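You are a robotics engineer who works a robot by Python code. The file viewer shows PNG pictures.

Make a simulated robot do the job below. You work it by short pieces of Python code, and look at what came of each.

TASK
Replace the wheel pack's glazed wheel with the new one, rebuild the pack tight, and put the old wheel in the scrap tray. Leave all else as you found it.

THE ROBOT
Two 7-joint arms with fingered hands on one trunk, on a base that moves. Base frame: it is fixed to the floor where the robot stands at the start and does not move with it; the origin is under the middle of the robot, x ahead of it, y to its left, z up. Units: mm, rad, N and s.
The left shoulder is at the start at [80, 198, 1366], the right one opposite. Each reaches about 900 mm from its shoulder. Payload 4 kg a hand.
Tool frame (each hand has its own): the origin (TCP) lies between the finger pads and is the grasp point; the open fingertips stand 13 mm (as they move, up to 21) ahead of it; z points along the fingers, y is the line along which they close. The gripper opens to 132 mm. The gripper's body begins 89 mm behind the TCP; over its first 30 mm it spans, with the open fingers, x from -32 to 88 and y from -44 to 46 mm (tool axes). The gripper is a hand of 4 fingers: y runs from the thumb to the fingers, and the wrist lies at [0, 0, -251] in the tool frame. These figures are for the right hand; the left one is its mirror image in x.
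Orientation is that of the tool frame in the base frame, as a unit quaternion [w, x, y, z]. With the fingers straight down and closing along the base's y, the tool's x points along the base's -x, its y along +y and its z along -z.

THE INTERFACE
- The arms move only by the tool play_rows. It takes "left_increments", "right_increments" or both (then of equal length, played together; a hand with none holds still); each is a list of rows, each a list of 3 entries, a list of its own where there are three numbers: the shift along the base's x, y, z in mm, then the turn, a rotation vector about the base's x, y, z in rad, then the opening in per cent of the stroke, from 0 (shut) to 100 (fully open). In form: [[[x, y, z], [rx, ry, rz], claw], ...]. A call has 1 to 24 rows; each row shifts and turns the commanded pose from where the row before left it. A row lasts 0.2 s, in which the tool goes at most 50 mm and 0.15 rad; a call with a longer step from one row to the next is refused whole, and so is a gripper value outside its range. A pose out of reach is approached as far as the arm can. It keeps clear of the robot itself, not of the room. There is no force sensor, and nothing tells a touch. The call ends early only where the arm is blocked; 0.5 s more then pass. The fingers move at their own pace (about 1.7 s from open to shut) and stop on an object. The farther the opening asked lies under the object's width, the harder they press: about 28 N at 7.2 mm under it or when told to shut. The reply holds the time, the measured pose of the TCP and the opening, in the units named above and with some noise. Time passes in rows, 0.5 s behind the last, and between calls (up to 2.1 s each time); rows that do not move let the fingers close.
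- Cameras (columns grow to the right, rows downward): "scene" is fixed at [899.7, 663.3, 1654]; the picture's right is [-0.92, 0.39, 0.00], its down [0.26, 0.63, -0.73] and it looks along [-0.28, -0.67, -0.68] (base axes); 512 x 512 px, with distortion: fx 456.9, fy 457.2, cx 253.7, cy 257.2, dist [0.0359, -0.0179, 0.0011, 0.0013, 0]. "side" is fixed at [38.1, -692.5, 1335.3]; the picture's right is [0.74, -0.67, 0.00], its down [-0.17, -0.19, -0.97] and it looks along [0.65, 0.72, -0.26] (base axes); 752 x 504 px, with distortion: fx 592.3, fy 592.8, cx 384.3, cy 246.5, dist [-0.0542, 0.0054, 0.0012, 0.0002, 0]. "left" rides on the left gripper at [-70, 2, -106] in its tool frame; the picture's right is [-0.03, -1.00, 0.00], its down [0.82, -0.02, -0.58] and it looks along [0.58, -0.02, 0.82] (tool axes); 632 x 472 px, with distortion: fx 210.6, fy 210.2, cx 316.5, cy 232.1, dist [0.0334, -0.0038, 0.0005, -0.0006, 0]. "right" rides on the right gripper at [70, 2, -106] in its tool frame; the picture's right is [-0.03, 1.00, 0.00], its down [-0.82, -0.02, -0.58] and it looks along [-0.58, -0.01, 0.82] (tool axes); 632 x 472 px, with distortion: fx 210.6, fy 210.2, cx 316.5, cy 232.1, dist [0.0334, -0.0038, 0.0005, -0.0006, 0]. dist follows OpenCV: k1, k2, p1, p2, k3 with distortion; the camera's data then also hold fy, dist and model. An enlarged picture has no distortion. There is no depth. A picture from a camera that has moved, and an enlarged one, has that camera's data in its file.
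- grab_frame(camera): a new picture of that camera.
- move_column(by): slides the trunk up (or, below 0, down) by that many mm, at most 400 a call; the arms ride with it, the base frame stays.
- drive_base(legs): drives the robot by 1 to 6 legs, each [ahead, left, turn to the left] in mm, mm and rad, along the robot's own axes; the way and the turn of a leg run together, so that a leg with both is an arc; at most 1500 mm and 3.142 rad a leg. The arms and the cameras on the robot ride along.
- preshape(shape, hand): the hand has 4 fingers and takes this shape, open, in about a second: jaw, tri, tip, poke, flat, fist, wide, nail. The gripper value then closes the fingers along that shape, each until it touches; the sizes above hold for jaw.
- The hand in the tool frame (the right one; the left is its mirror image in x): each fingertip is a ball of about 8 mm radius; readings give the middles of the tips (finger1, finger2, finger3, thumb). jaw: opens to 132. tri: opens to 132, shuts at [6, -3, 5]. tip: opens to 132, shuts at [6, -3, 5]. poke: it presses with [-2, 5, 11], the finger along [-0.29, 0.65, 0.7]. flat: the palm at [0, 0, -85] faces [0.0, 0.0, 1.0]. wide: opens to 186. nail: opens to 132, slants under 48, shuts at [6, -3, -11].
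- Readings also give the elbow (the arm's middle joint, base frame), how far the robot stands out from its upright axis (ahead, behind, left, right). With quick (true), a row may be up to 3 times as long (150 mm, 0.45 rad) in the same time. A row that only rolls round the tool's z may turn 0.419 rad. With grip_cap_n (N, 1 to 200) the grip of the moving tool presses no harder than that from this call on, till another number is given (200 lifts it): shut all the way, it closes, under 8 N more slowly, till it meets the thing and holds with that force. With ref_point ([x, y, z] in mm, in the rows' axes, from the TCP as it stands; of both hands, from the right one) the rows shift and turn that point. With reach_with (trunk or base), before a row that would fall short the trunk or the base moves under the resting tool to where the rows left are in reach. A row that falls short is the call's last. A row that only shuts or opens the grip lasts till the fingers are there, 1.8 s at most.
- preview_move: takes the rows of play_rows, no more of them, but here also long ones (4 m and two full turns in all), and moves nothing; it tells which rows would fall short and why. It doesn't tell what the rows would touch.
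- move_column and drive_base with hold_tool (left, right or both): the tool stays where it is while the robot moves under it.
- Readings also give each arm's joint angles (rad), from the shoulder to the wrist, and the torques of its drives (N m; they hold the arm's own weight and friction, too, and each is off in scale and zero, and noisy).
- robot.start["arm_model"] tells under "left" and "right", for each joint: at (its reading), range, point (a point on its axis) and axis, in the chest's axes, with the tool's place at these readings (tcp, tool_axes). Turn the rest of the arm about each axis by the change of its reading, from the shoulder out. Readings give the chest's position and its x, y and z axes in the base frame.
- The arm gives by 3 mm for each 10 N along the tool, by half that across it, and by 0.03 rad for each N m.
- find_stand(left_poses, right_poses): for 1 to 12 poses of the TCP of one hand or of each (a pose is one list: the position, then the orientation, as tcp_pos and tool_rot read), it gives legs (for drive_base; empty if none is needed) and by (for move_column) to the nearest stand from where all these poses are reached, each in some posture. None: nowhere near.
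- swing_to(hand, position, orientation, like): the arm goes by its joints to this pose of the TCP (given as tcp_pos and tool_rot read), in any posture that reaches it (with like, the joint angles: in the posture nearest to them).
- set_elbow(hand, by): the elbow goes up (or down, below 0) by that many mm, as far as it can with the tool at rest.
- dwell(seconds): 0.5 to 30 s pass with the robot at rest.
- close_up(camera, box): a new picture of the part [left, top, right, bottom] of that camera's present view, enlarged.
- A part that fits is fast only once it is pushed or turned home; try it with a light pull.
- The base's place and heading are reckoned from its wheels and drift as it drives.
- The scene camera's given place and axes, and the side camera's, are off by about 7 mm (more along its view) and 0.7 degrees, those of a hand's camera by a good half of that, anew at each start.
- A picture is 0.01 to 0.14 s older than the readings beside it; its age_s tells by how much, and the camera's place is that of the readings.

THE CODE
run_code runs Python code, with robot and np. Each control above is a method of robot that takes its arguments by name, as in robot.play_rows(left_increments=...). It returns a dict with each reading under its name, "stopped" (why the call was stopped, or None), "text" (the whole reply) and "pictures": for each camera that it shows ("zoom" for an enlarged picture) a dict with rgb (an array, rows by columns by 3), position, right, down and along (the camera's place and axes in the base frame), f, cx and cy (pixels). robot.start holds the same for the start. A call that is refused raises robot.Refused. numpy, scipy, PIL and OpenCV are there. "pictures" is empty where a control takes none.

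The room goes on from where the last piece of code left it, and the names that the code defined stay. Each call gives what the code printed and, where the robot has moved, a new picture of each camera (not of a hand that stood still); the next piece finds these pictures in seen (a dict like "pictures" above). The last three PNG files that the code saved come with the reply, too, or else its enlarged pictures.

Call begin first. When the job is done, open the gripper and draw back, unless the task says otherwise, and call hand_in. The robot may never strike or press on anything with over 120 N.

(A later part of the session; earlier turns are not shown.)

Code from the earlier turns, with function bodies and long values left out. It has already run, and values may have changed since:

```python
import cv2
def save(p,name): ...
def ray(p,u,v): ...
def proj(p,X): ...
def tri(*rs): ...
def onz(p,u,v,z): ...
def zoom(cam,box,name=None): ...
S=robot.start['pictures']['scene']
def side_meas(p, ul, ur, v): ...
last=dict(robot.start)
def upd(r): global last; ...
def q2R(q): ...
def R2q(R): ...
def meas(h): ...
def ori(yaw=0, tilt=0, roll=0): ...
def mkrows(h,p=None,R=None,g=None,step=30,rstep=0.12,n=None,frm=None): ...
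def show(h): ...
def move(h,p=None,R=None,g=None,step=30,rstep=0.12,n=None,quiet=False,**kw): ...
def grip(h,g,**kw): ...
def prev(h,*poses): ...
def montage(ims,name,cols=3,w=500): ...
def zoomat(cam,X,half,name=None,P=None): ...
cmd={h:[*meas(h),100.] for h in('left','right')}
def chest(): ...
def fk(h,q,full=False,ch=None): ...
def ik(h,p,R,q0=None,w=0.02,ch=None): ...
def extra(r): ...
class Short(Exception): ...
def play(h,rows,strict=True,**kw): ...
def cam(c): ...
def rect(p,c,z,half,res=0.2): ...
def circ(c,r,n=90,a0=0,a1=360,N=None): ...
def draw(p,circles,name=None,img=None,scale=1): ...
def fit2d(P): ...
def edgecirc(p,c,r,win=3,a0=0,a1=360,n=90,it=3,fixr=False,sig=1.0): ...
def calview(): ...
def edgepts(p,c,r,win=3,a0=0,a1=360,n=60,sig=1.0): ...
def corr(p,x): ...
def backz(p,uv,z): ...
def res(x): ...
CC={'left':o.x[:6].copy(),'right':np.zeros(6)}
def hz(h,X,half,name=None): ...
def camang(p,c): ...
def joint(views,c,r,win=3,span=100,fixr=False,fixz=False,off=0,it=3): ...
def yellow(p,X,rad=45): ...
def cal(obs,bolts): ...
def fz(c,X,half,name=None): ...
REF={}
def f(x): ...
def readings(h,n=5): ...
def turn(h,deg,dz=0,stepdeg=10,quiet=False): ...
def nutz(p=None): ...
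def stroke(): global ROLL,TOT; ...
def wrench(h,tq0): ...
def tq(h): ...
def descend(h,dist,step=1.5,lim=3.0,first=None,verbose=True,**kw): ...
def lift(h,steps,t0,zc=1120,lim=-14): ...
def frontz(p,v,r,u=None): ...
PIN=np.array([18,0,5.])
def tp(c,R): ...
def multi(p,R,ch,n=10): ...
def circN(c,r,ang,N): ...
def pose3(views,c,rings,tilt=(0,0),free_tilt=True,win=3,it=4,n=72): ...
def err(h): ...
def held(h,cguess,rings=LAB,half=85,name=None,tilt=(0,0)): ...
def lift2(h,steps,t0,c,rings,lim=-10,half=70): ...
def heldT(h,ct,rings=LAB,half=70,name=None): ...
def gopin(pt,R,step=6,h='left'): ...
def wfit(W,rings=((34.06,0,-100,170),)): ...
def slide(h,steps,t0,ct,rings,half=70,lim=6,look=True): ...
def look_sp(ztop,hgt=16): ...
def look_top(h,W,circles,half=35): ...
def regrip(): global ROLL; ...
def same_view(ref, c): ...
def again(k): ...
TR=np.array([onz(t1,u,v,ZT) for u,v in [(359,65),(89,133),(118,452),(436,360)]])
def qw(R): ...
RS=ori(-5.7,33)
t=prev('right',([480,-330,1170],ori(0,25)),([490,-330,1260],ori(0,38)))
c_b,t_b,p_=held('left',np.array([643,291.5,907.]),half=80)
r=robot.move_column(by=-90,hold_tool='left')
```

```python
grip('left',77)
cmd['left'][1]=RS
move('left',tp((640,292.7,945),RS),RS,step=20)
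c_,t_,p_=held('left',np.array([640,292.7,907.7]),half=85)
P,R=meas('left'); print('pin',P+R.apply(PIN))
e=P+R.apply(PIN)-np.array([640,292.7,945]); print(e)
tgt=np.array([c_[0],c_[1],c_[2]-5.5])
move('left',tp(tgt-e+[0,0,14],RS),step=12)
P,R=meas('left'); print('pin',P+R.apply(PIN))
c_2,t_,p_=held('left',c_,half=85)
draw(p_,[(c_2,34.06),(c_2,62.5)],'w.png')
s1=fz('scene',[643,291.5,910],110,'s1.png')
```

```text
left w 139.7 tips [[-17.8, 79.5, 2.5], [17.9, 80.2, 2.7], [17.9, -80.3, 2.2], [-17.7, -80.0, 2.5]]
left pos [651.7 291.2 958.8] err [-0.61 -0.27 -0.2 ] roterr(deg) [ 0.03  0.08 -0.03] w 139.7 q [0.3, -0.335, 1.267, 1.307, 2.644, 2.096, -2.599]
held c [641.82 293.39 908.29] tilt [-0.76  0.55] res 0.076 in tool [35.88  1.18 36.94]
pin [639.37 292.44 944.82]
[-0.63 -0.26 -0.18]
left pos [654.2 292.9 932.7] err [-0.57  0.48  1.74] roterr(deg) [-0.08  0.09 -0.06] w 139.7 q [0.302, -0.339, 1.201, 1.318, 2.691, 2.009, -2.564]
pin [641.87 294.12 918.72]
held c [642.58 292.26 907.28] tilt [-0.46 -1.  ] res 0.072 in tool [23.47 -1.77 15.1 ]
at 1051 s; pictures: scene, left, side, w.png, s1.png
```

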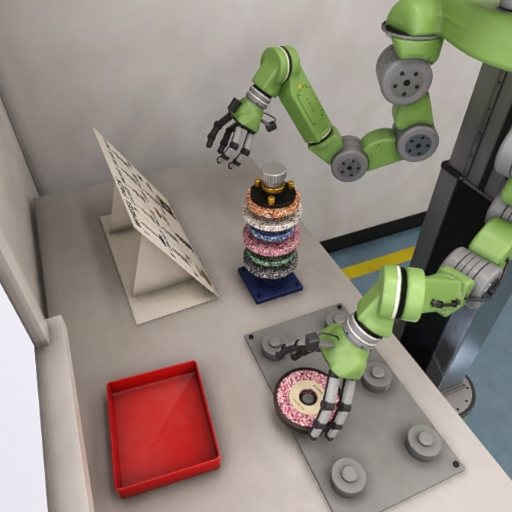

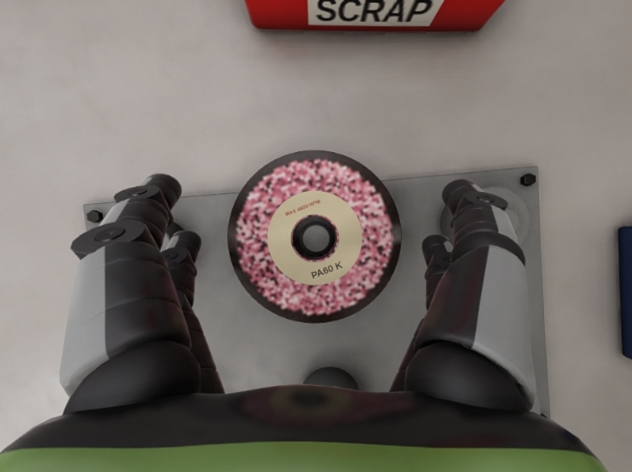

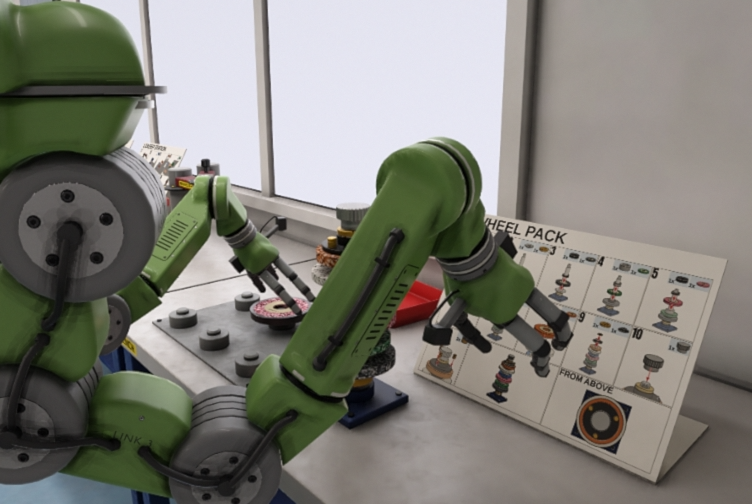

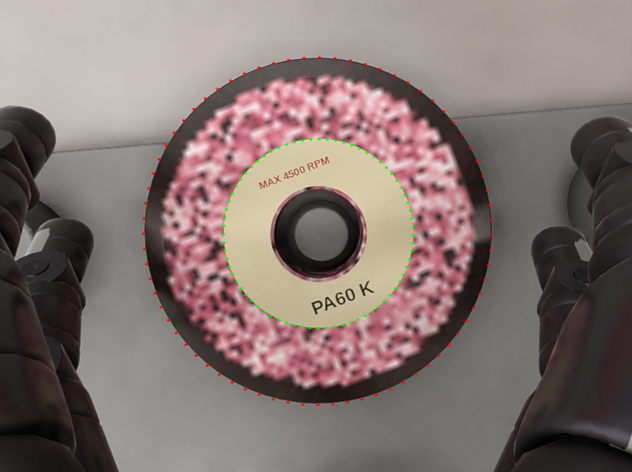

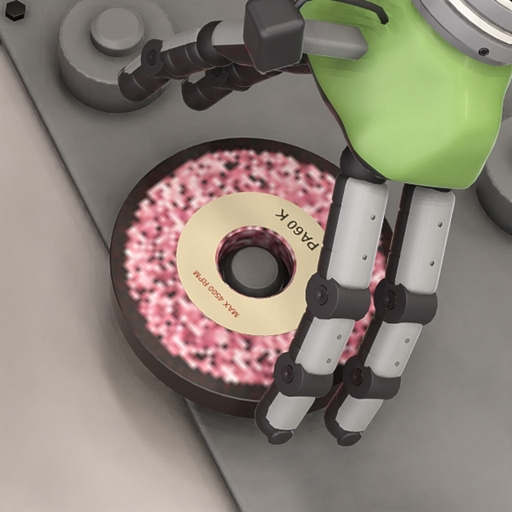

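```python
P,R=meas('left')
d=c_2-np.array([0,0,5.3])-(P+R.apply(PIN)); print(d)
move('left',cmd['left'][0]+d,step=8)
c_3,t_,p_=held('left',c_2,half=85)
P,R=meas('left'); d=c_3-np.array([0,0,5.3])-(P+R.apply(PIN)); print('resid',d)
if np.linalg.norm(d)>0.9:
    move('left',cmd['left'][0]+d*0.8,step=8)
    c_3,t_,p_=held('left',c_2,half=85)
    P,R=meas('left'); d=c_3-np.array([0,0,5.3])-(P+R.apply(PIN)); print('resid',d)
assert np.linalg.norm(d)<2.2
grip('left',60,grip_cap_n=8); grip('left',60,grip_cap_n=200)
move('left',cmd['left'][0]+[0,0,4],step=2)
c_4,t_,p_=held('left',c_3+[0,0,3],half=85)
s1=fz('scene',[643,291.5,910],110,'s1.png')
```

```text
[  0.71  -1.87 -16.74]
left pos [654.7 290.7 915.1] err [-0.78  0.15  0.88] roterr(deg) [-0.08  0.09 -0.06] w 139.7 q [0.297, -0.349, 1.162, 1.328, 2.717, 1.953, -2.538]
held c [641.59 292.54 908.62] tilt [-1.07  0.14] res 0.09 in tool [14.63  0.53 -1.75]
resid [-0.78  0.62  2.19]
left pos [654.8 291.6 917. ] err [-0.05  0.55  1.02] roterr(deg) [ 0.03  0.08 -0.03] w 139.7 q [0.297, -0.349, 1.164, 1.33, 2.716, 1.957, -2.541]
held c [642.37 293.14 907.45] tilt [ 0.22 -0.66] res 0.09 in tool [15.71  0.28  1.21]
resid [-0.1   0.29 -0.88]
left w 111.2 tips [[-18.3, 59.7, 6.6], [18.8, 68.0, 4.9], [18.7, -68.3, 4.5], [-18.0, -62.3, 5.8]]
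left w 112.9 tips [[-17.9, 64.1, 5.4], [18.3, 68.3, 4.1], [18.1, -67.0, 3.7], [-18.3, -63.8, 4.6]]
left pos [654.9 291.1 919.3] err [ 0.05  0.05 -0.68] roterr(deg) [-0.09 -0.05 -0.07] w 114.3 q [0.298, -0.349, 1.171, 1.33, 2.712, 1.965, -2.546]
held c [641.56 293.2  910.56] tilt [-0.13  0.66] res 0.086 in tool [16.07  0.76 -0.03]
at 1057 s; pictures: scene, left, side, s1.png
```

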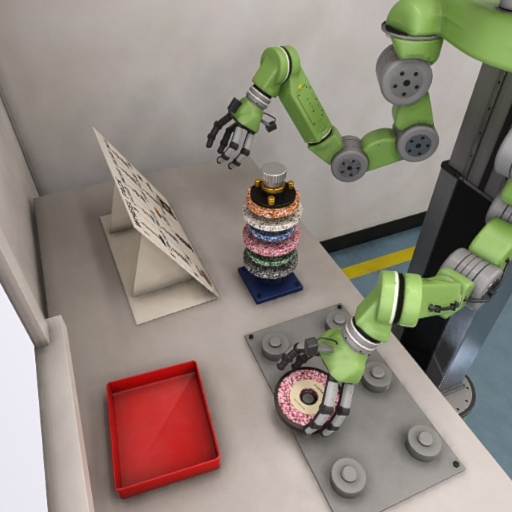

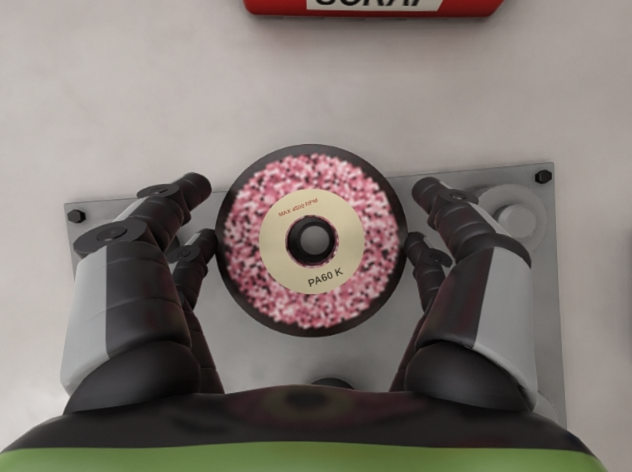

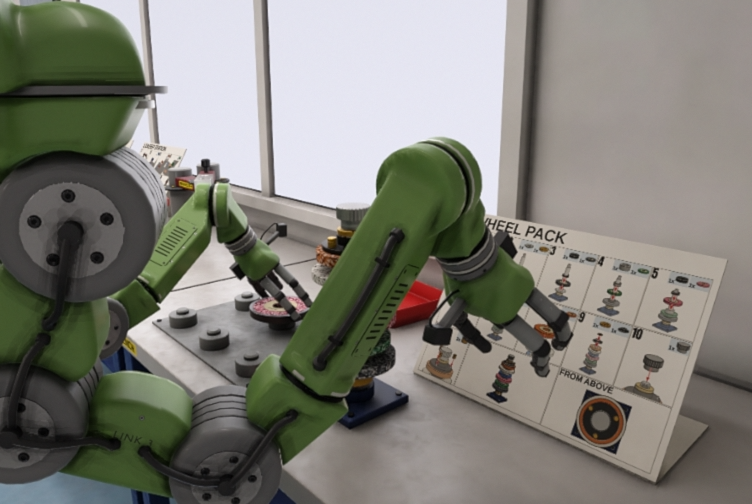

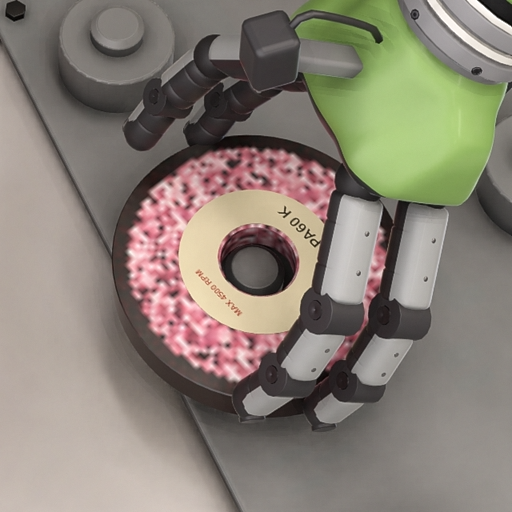

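```python
move('left',cmd['left'][0]+[0,0,14],step=4)
c_5,t_,p_=held('left',c_4+[0,0,14],half=85)
move('left',cmd['left'][0]+[0,0,26],step=8)
c_5,t_,p_=held('left',c_5+[0,0,26],half=85)
P,R=meas('left'); CT=R.inv().apply(c_5-P)
assert abs(t_).max()<5 and np.linalg.norm(CT-[16,0.7,0])<3
move('left',tp((780,250,945),RS),step=18)
c_5,t_,p_=heldT('left',CT,half=85)
move('left',tp((896,225,942),RS),step=18)
c_6,t_,p_=heldT('left',CT,half=85)
print(last['left_elbow'],last['chest position'])
s1=fz('scene',[900,228,900],150,'s1.png')
```

```text
left pos [655.  288.8 933. ] err [ 0.15 -2.25 -0.98] roterr(deg) [-0.09 -0.05 -0.07] w 112.7 q [0.295, -0.342, 1.201, 1.325, 2.688, 2.011, -2.559]
held c [640.63 291.78 924.9 ] tilt [-0.46  1.37] res 0.088 in tool [16.65  1.53 -1.17]
left pos [654.  290.7 960.8] err [-0.85 -0.35  0.82] roterr(deg) [-0.09 -0.05 -0.07] w 112.8 q [0.297, -0.323, 1.26, 1.306, 2.642, 2.096, -2.597]
held c [640.57 294.21 952.44] tilt [-0.49 -0.91] res 0.081 in tool [16.05  2.15 -0.47]
left pos [791.6 247.6 958.4] err [-0.71 -1.17 -0.6 ] roterr(deg) [ 0.02 -0.03 -0.03] w 113.5 q [0.133, 0.234, 0.967, 0.901, 2.677, 1.862, -2.363]
held c [777.41 251.81 950.28] tilt [-1.18  0.26] res 0.077 in tool [16.61  2.76 -1.11]
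left pos [908.1 223.9 955.6] err [-0.21  0.13 -0.4 ] roterr(deg) [-0.09 -0.02 -0.06] w 113.5 q [0.065, 0.86, 0.476, 0.497, 2.801, 1.499, -2.176]
held c [895.29 226.29 947.33] tilt [-1.06  1.1 ] res 0.08 in tool [15.4   1.1  -0.14]
[463.9, 216.8, 1128.7] [92.6, 0.7, 1239.3]
at 1064 s; pictures: scene, left, side, s1.png
```

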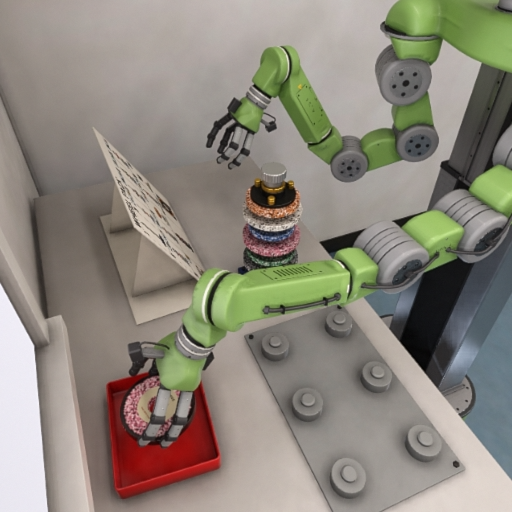

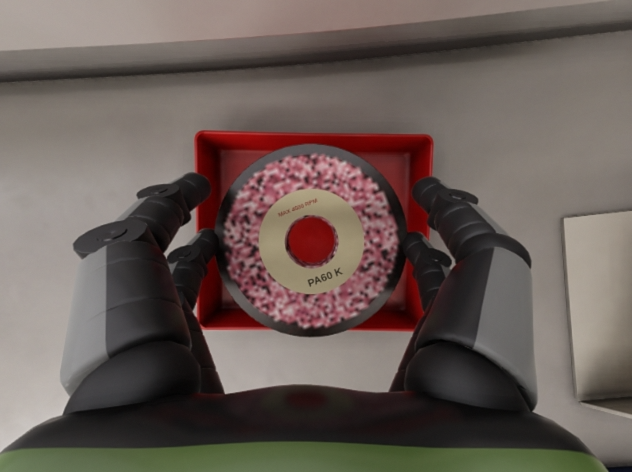

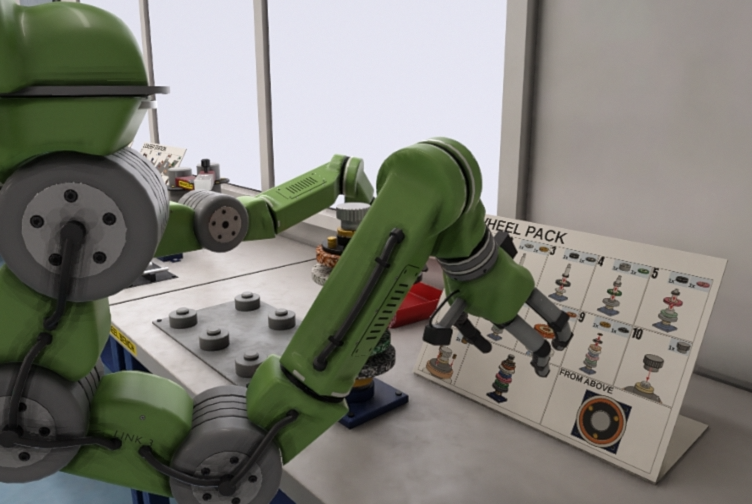

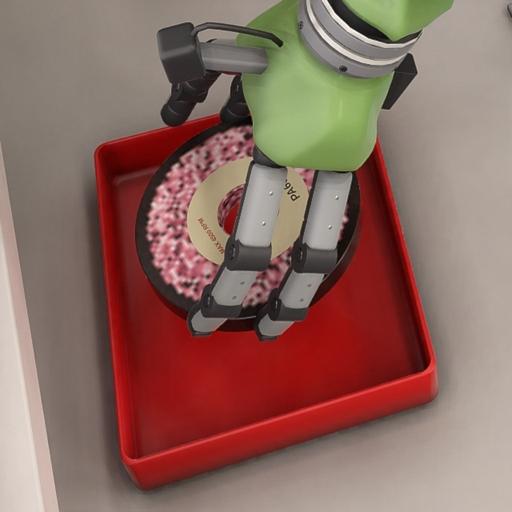

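```python
ph=corr(cam('left'),CC['left'])
cs=np.array([onz(ph,u,v,901.2) for u,v in [(195,130),(435,135),(426,331),(201,328)]]); print(cs,cs.mean(0))
draw(ph,[(np.array([*c[:2],901.2]),1.0) for c in TR],'w.png',scale=2)
move('left',tp((897,224.5,910),RS),step=10)
c_6,t_,p_=heldT('left',CT,half=85)
move('left',tp((897,224.5,886),RS),step=6)
c_6,t_,p_=heldT('left',CT,half=85)
print(last['left_elbow'],last['chest position'])
s1=fz('scene',[900,228,900],150,'s1.png')
```

```text
[[991.14 314.72 901.2 ]
 [971.99 116.07 901.2 ]
 [804.29 133.36 901.2 ]
 [824.36 327.78 901.2 ]] [897.94 222.98 901.2 ]
left pos [909.3 223.9 923.1] err [-0.01  0.63 -0.9 ] roterr(deg) [ 0.05 -0.17 -0.14] w 113.5 q [0.065, 0.85, 0.417, 0.499, 2.836, 1.412, -2.149]
held c [895.85 226.35 913.42] tilt [-0.99  1.8 ] res 0.067 in tool [16.7   1.06  0.65]
left pos [909.6 222.1 899.5] err [ 0.29 -1.17 -0.5 ] roterr(deg) [ 0.02 -0.17 -0.03] w 113.5 q [0.063, 0.852, 0.37, 0.494, 2.861, 1.347, -2.129]
held c [896.69 225.05 890.21] tilt [0.13 1.25] res 0.097 in tool [16.08  1.64  0.59]
[462.6, 217.9, 1104.5] [92.1, 0.8, 1239.3]
at 1066 s; pictures: scene, left, side, w.png, s1.png
```

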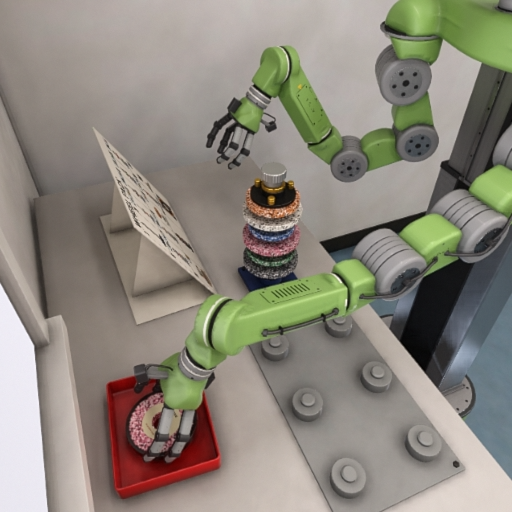

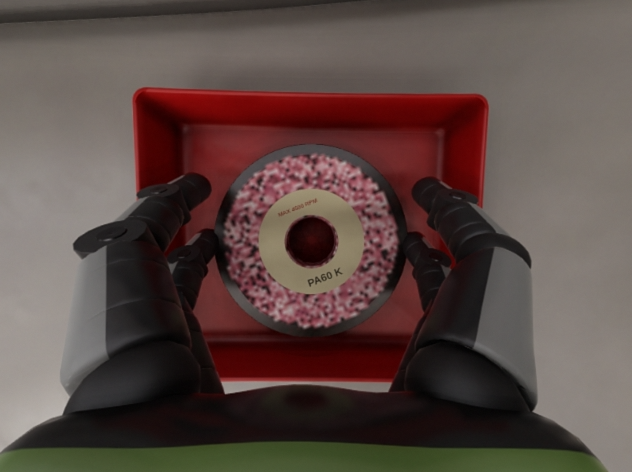

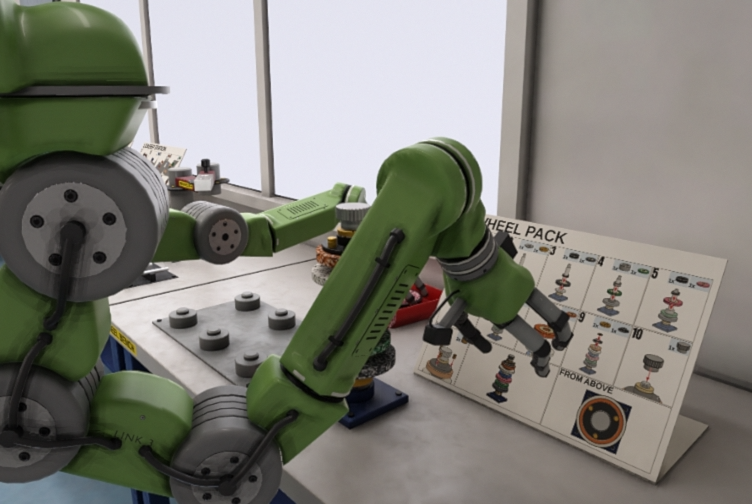

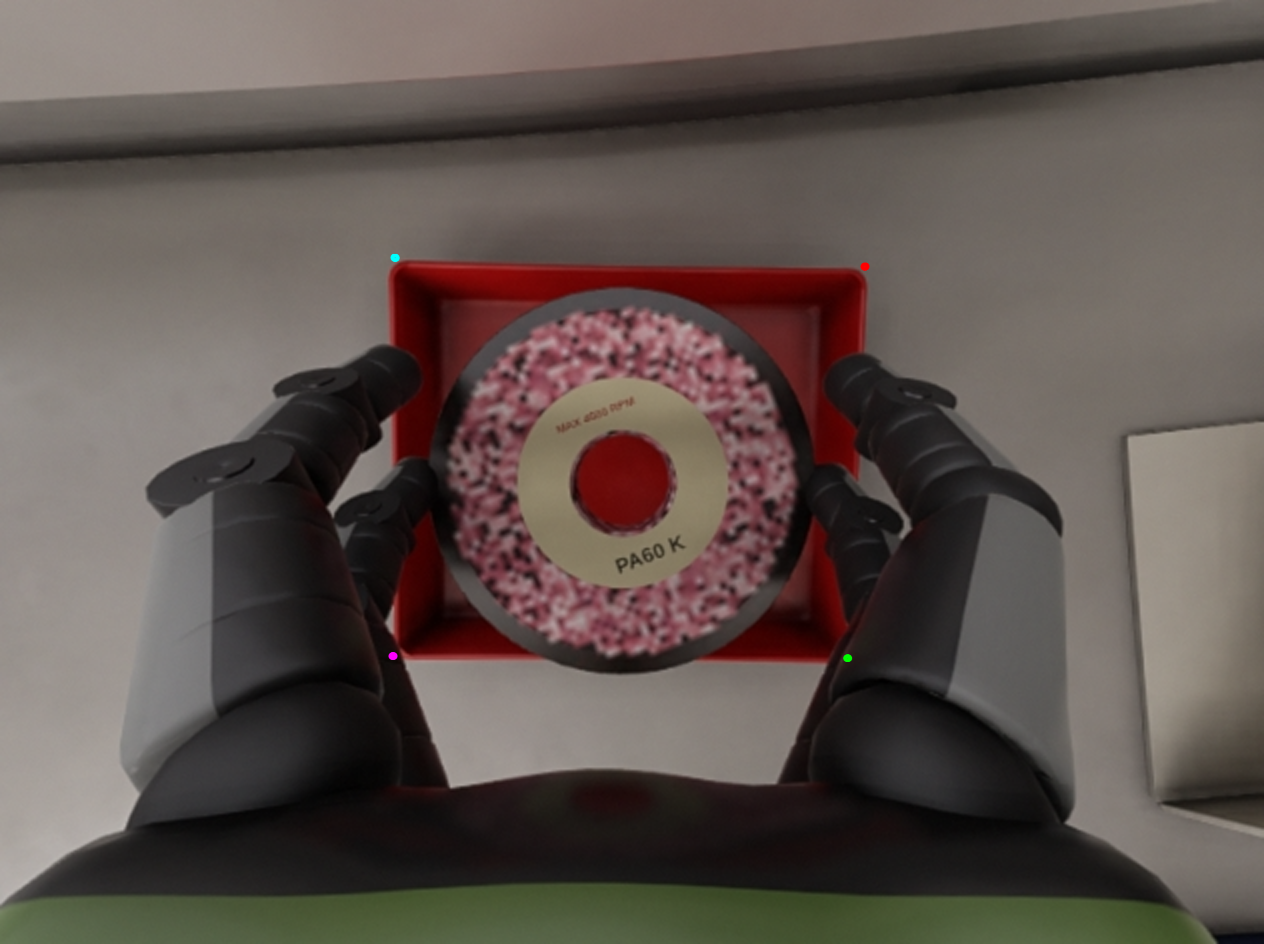

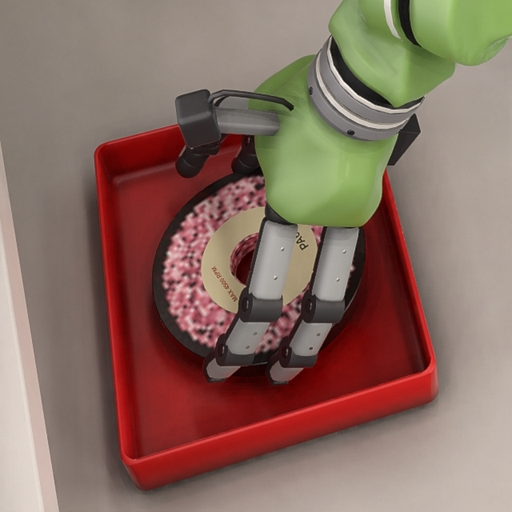

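```python
hit=descend('left',13,step=1.5,lim=3.5,first=3); print(hit)
c_7,t_,p_=heldT('left',CT,half=85)
show('left'); print(last['chest position'])
```

```text
z 895.5 err [-0.01  0.03 -0.6 ] F [ 1.3 -0.3 -0.7]
z 894.0 err [ 1.49 -1.17 -1.  ] F [ 0.8 -0.4 -0.6]
z 892.5 err [ 0.49 -0.87 -0.3 ] F [-0.1 -0.3 -0.1]
z 891.0 err [ 1.39 -0.07 -0.2 ] F [ 1.2 -0.7 -0.6]
z 889.5 err [ 1.19 -0.47  1.  ] F [ 1.6 -0.1  0.9]
z 888.0 err [ 0.29 -0.97  1.7 ] F [1.3 0.  3.5]
True
held c [895.67 225.42 881.96] tilt [-0.34 -1.78] res 0.066 in tool [16.09  1.71 -1.27]
left pos [909.6 222.3 889.7] err [ 0.29 -0.97  1.7 ] roterr(deg) [ 0.02 -0.17 -0.03] w 113.5 q [0.065, 0.857, 0.337, 0.522, 2.862, 1.349, -2.131]
[90.9, 0.2, 1233.3]
at 1071 s; pictures: scene, left, side, 1472_zoom.png
```

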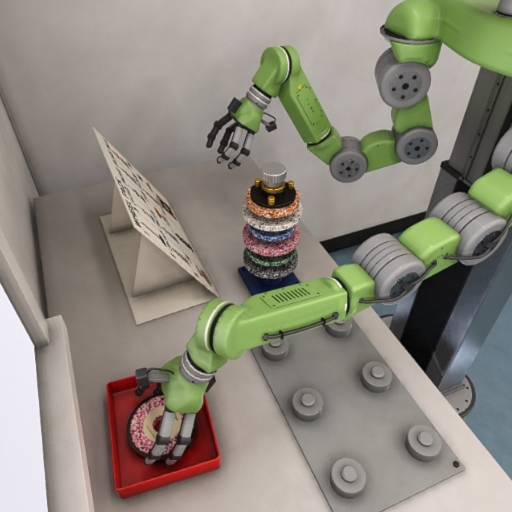

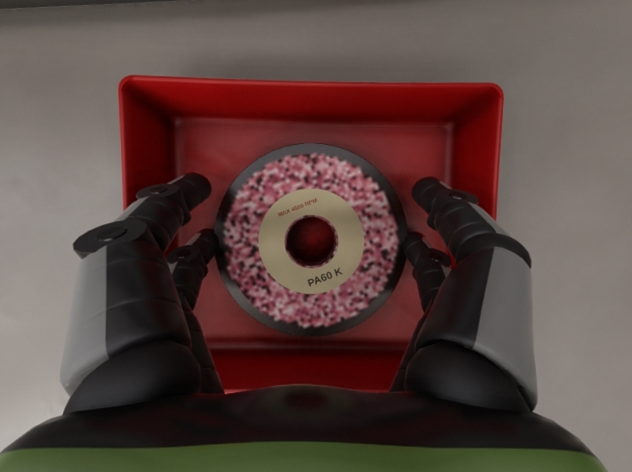

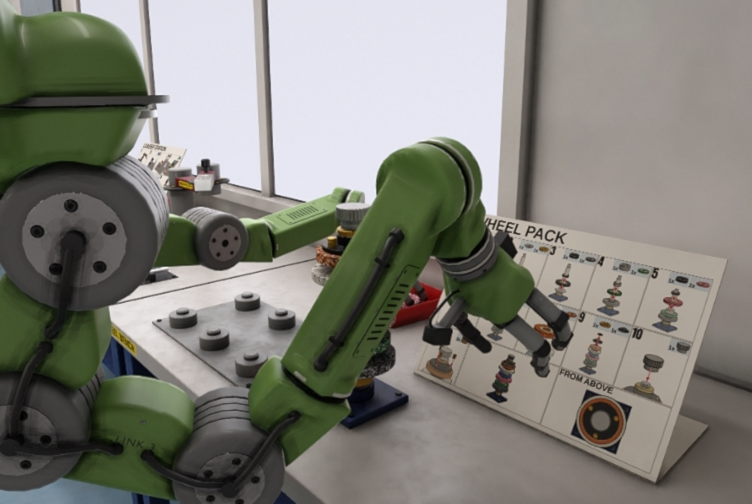

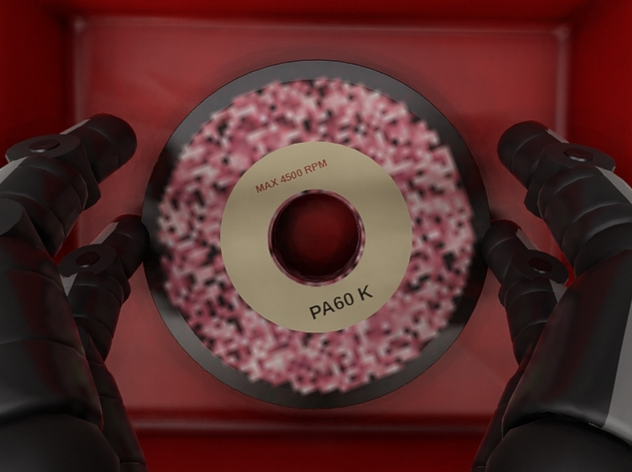

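```python
grip('left',72)
move('left',cmd['left'][0]+[0,0,20],step=5)
c_8,t_,p_=held('left',c_7,half=85)
move('left',tp((890,224.5,960),RS),step=14)
c_8,t_,p_=held('left',c_7,half=110,name='w.png')
```

```text
left w 131.9 tips [[-18.2, 74.5, 4.6], [18.1, 67.0, 7.8], [17.3, -66.3, 8.3], [-17.8, -74.6, 4.9]]
left pos [908.  222.6 908.6] err [-1.31 -0.67  0.6 ] roterr(deg) [ 0.02 -0.06 -0.03] w 131.1 q [0.065, 0.855, 0.374, 0.532, 2.838, 1.407, -2.147]
held c [897.11 222.98 882.2 ] tilt [-1.24 -0.45] res 0.1 in tool [23.52 -0.72 16.2 ]
left pos [901.5 222.8 974.4] err [-0.81 -0.47  0.4 ] roterr(deg) [-0.05 -0.02 -0.17] w 132.0 q [0.066, 0.831, 0.524, 0.548, 2.765, 1.587, -2.203]
held c [896.14 222.69 882.33] tilt [ 1.21 -0.9 ] res 0.104 in tool [54.64 -0.58 74.29]
at 1076 s; pictures: scene, left, side, w.png
```

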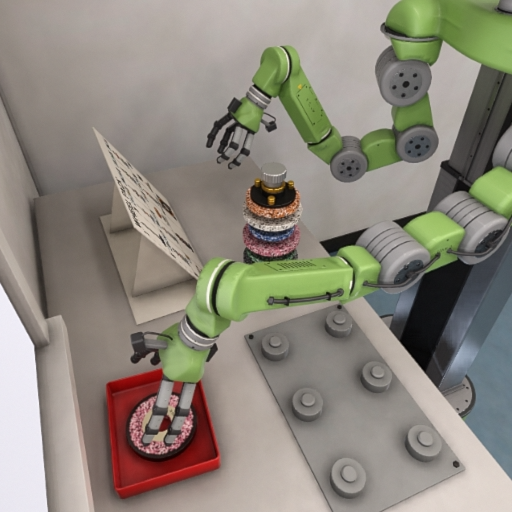

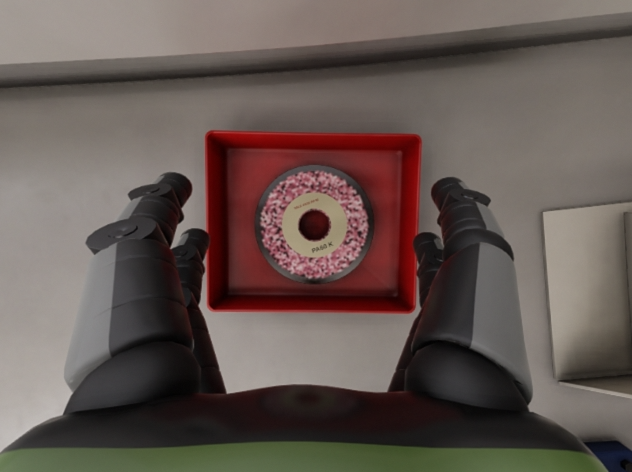

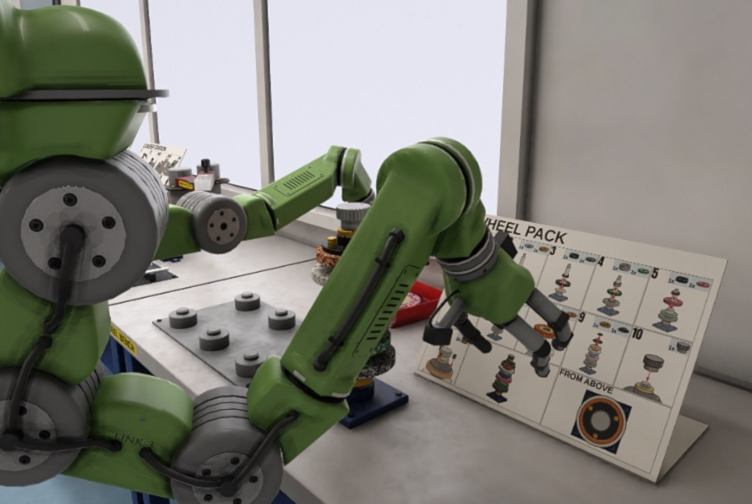

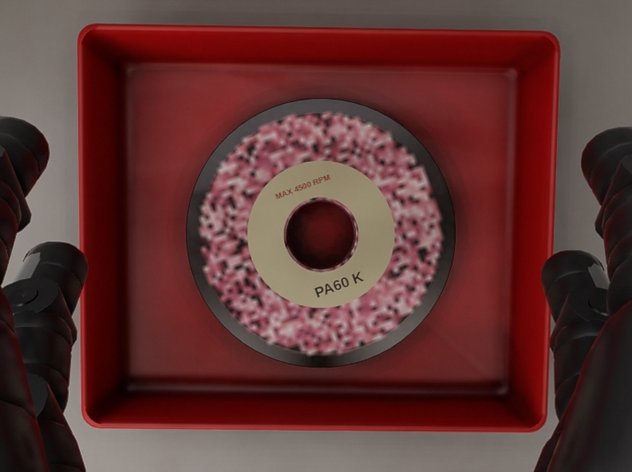

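```python
move('left',tp((780,270,1000),RS),step=30)
move('left',tp((630,300,1020),RS),step=30)
r=robot.move_column(by=150); upd(r); print(r['stopped'],r['chest position'])
r=robot.drive_base(legs=[[-88,0,0]]); upd(r); print(r['stopped'],r['robot x, y, heading'])
cmd['left']=[*meas('left'),cmd['left'][2]]; cmd['right']=[*meas('right'),cmd['right'][2]]
r=robot.preshape(shape='jaw',hand='left'); upd(r); cmd['left'][2]=100.
grip('left',100); grip('right',100,grip_cap_n=200)
print(last['text'])
```

```text
left pos [ 793.1  269.3 1015. ] err [0.79 0.53 1.  ] roterr(deg) [-0.06 -0.05 -0.18] w 132.0 q [0.173, 0.333, 1.004, 0.873, 2.618, 2.019, -2.463]
left pos [ 642.2  298.4 1035.4] err [-0.11 -0.37  1.4 ] roterr(deg) [ 0.   -0.39 -0.03] w 132.0 q [0.33, -0.255, 1.426, 1.246, 2.484, 2.384, -2.763]
None [89.6, 0.4, 1387.0]
None [-0.0, 1.6, 0.002]
left w 131.0 tips [[-17.4, 74.4, 4.1], [17.8, 73.9, 5.1], [17.8, -73.4, 5.0], [-17.8, -74.1, 5.3]]
right w 131.0 tips [[18.1, 73.6, 4.5], [-18.4, 73.7, 5.9], [-18.1, -74.2, 4.7], [18.8, -74.3, 4.9]]
time_s: 1086.3
left_tcp_pos: [554.6, 299.7, 1184.6]
left_tool_rot: [0.284, 0.048, 0.958, -0.015]
left_grip_width: 131.0
left_shape: jaw
left_fingertips: [[-17.4, 74.4, 4.1], [17.8, 73.9, 5.1], [17.8, -73.4, 5.0], [-17.8, -74.1, 5.3]]
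left_joint angles: [0.33, -0.253, 1.428, 1.244, 2.48, 2.391, -2.768]
left_joint torques: [0.09, 9.26, 12.22, 5.14, 0.22, -0.21, 0.0]
left_elbow: [197.4, 239.9, 1194.4]
right_tcp_pos: [489.1, -327.8, 1203.2]
right_tool_rot: [0.328, 0.002, 0.945, -0.001]
right_grip_width: 131.0
right_shape: jaw
right_fingertips: [[18.1, 73.6, 4.5], [-18.4, 73.7, 5.9], [-18.1, -74.2, 4.7], [18.8, -74.3, 4.9]]
right_joint angles: [0.478, -0.401, 1.339, 1.648, 2.426, 2.552, 0.283]
right_joint torques: [0.58, 6.86, 10.37, 6.21, 0.24, -0.3, -0.01]
right_elbow: [163.1, -236.2, 1161.4]
right joints allow a turn about the tool's z of: [2.967, -3.316]
trunk travel left (down, up): [-796.0, 44.0]
robot x, y, heading: [1.5, -1.8, 0.005]
stands out: [592.0, 275.0, 383.0, 412.0]
chest position: [2.1, 0.0, 1386.0]
chest axes: [[1.0, 0.0014, -0.0017], [-0.0014, 1.0, 0.0], [0.0017, 0.0, 1.0]]
at 1086 s; pictures: scene, right, left, side
```

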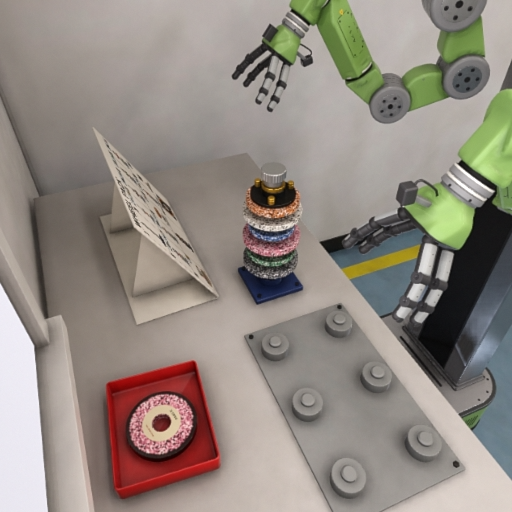

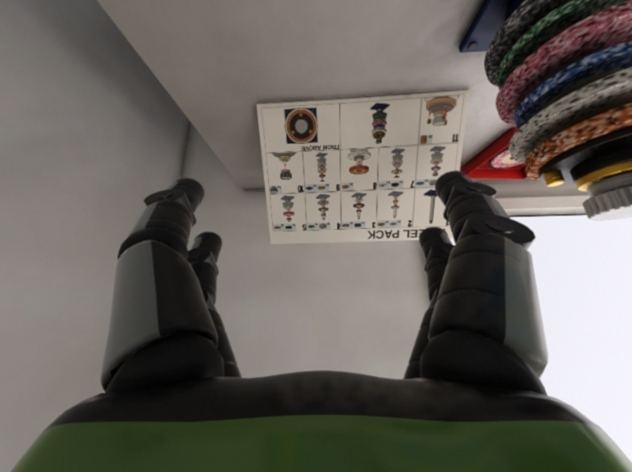

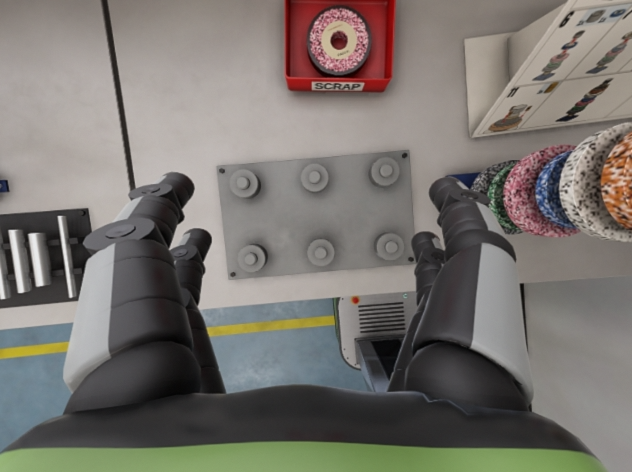

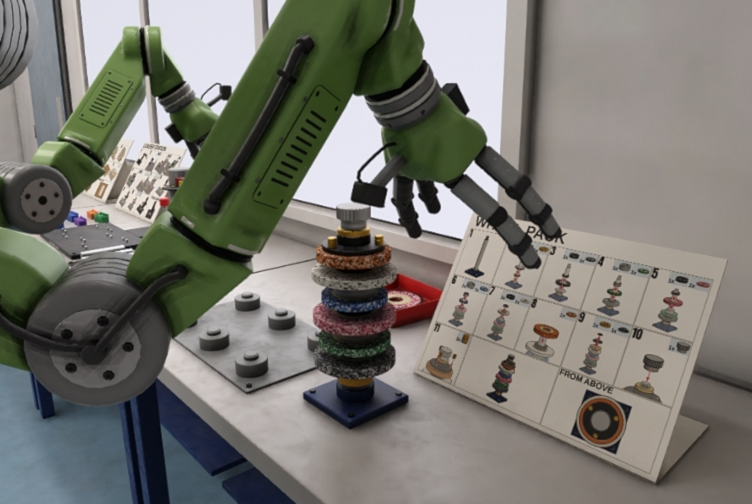

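```python
r=robot.dwell(seconds=2); upd(r)
sc=robot.grab_frame(camera='scene')['pictures']['scene']
df=np.clip(np.abs(sc['rgb'].astype(int)-S['rgb'].astype(int))*3,0,255).astype(np.uint8)
montage([S['rgb'],sc['rgb'],df],'cmp1.png',3,512)
print('nut z',nutz()[0])
def again2(k,c,P0):
    r_=REF[k]; s=float(r_['f'])/P0['f']; H,W=r_['rgb'].shape[:2]
    l=P0['cx']-float(r_['cx'])/s; t=P0['cy']-float(r_['cy'])/s
    z=zoom(c,[l,t,l+W/s,t+H/s],None); a=float(r_['f'])/float(z['f'])
    return cv2.warpAffine(z['rgb'],np.array([[a,0,float(r_['cx'])-a*float(z['cx'])],[0,a,float(r_['cy'])-a*float(z['cy'])]]),(W,H))
montage([REF['scene_top']['rgb'],again2('scene_top','scene',S),REF['scene_all']['rgb'],again2('scene_all','scene',S)],'cmp2.png',2,512)
```

```text
nut z 1143.8999999999955
at 1088 s; pictures: scene, side, cmp1.png, cmp2.png
```

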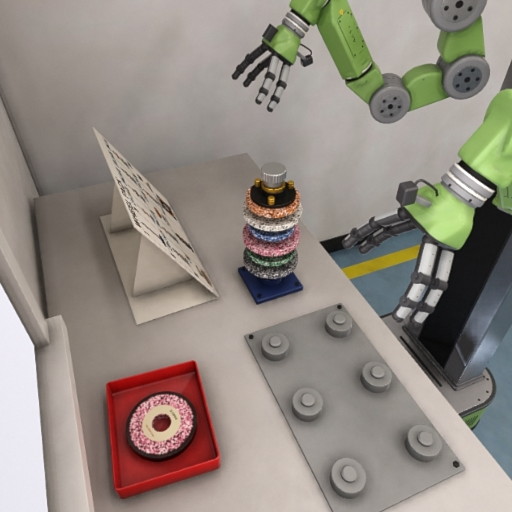

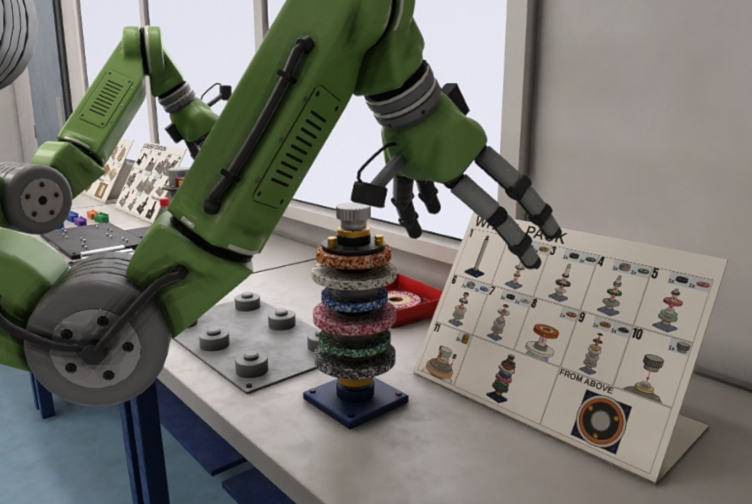

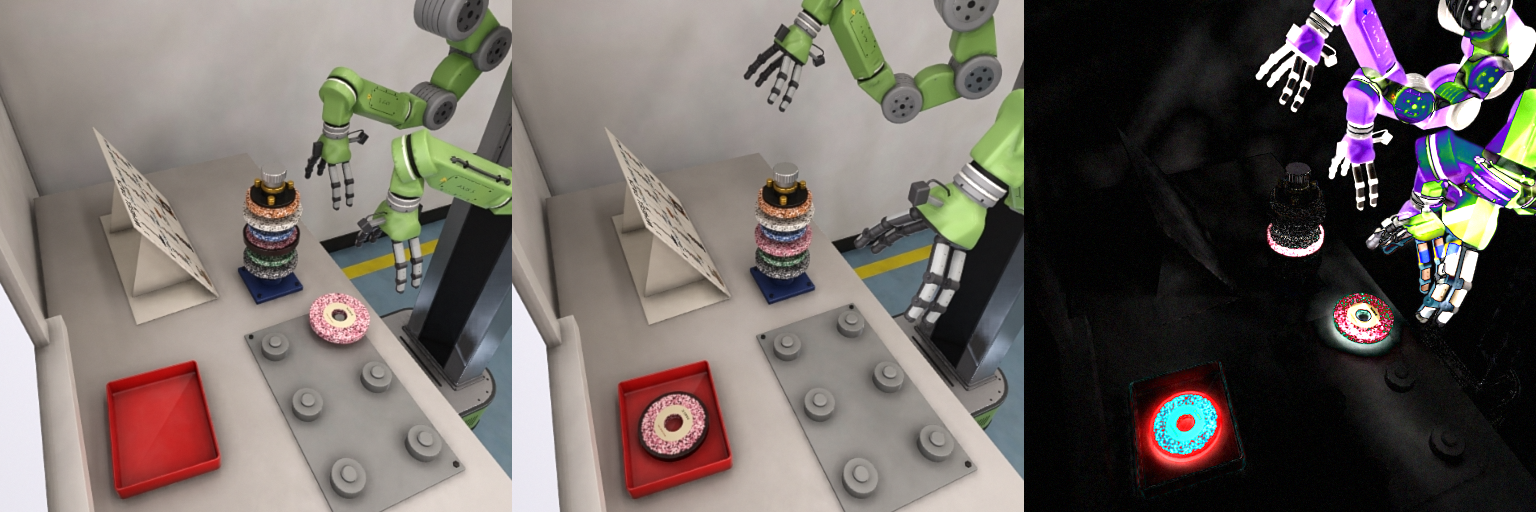

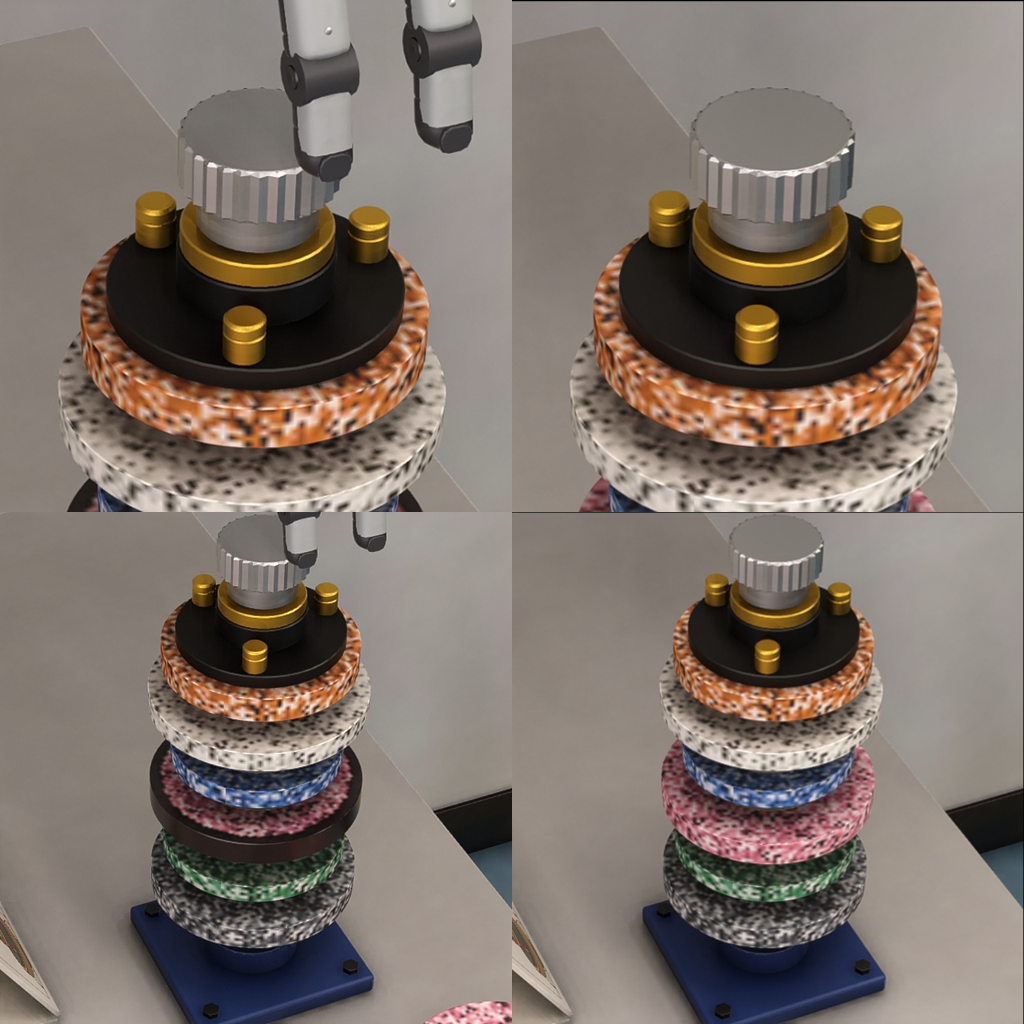

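Request:
hand_in()

```text
Handed in.
```

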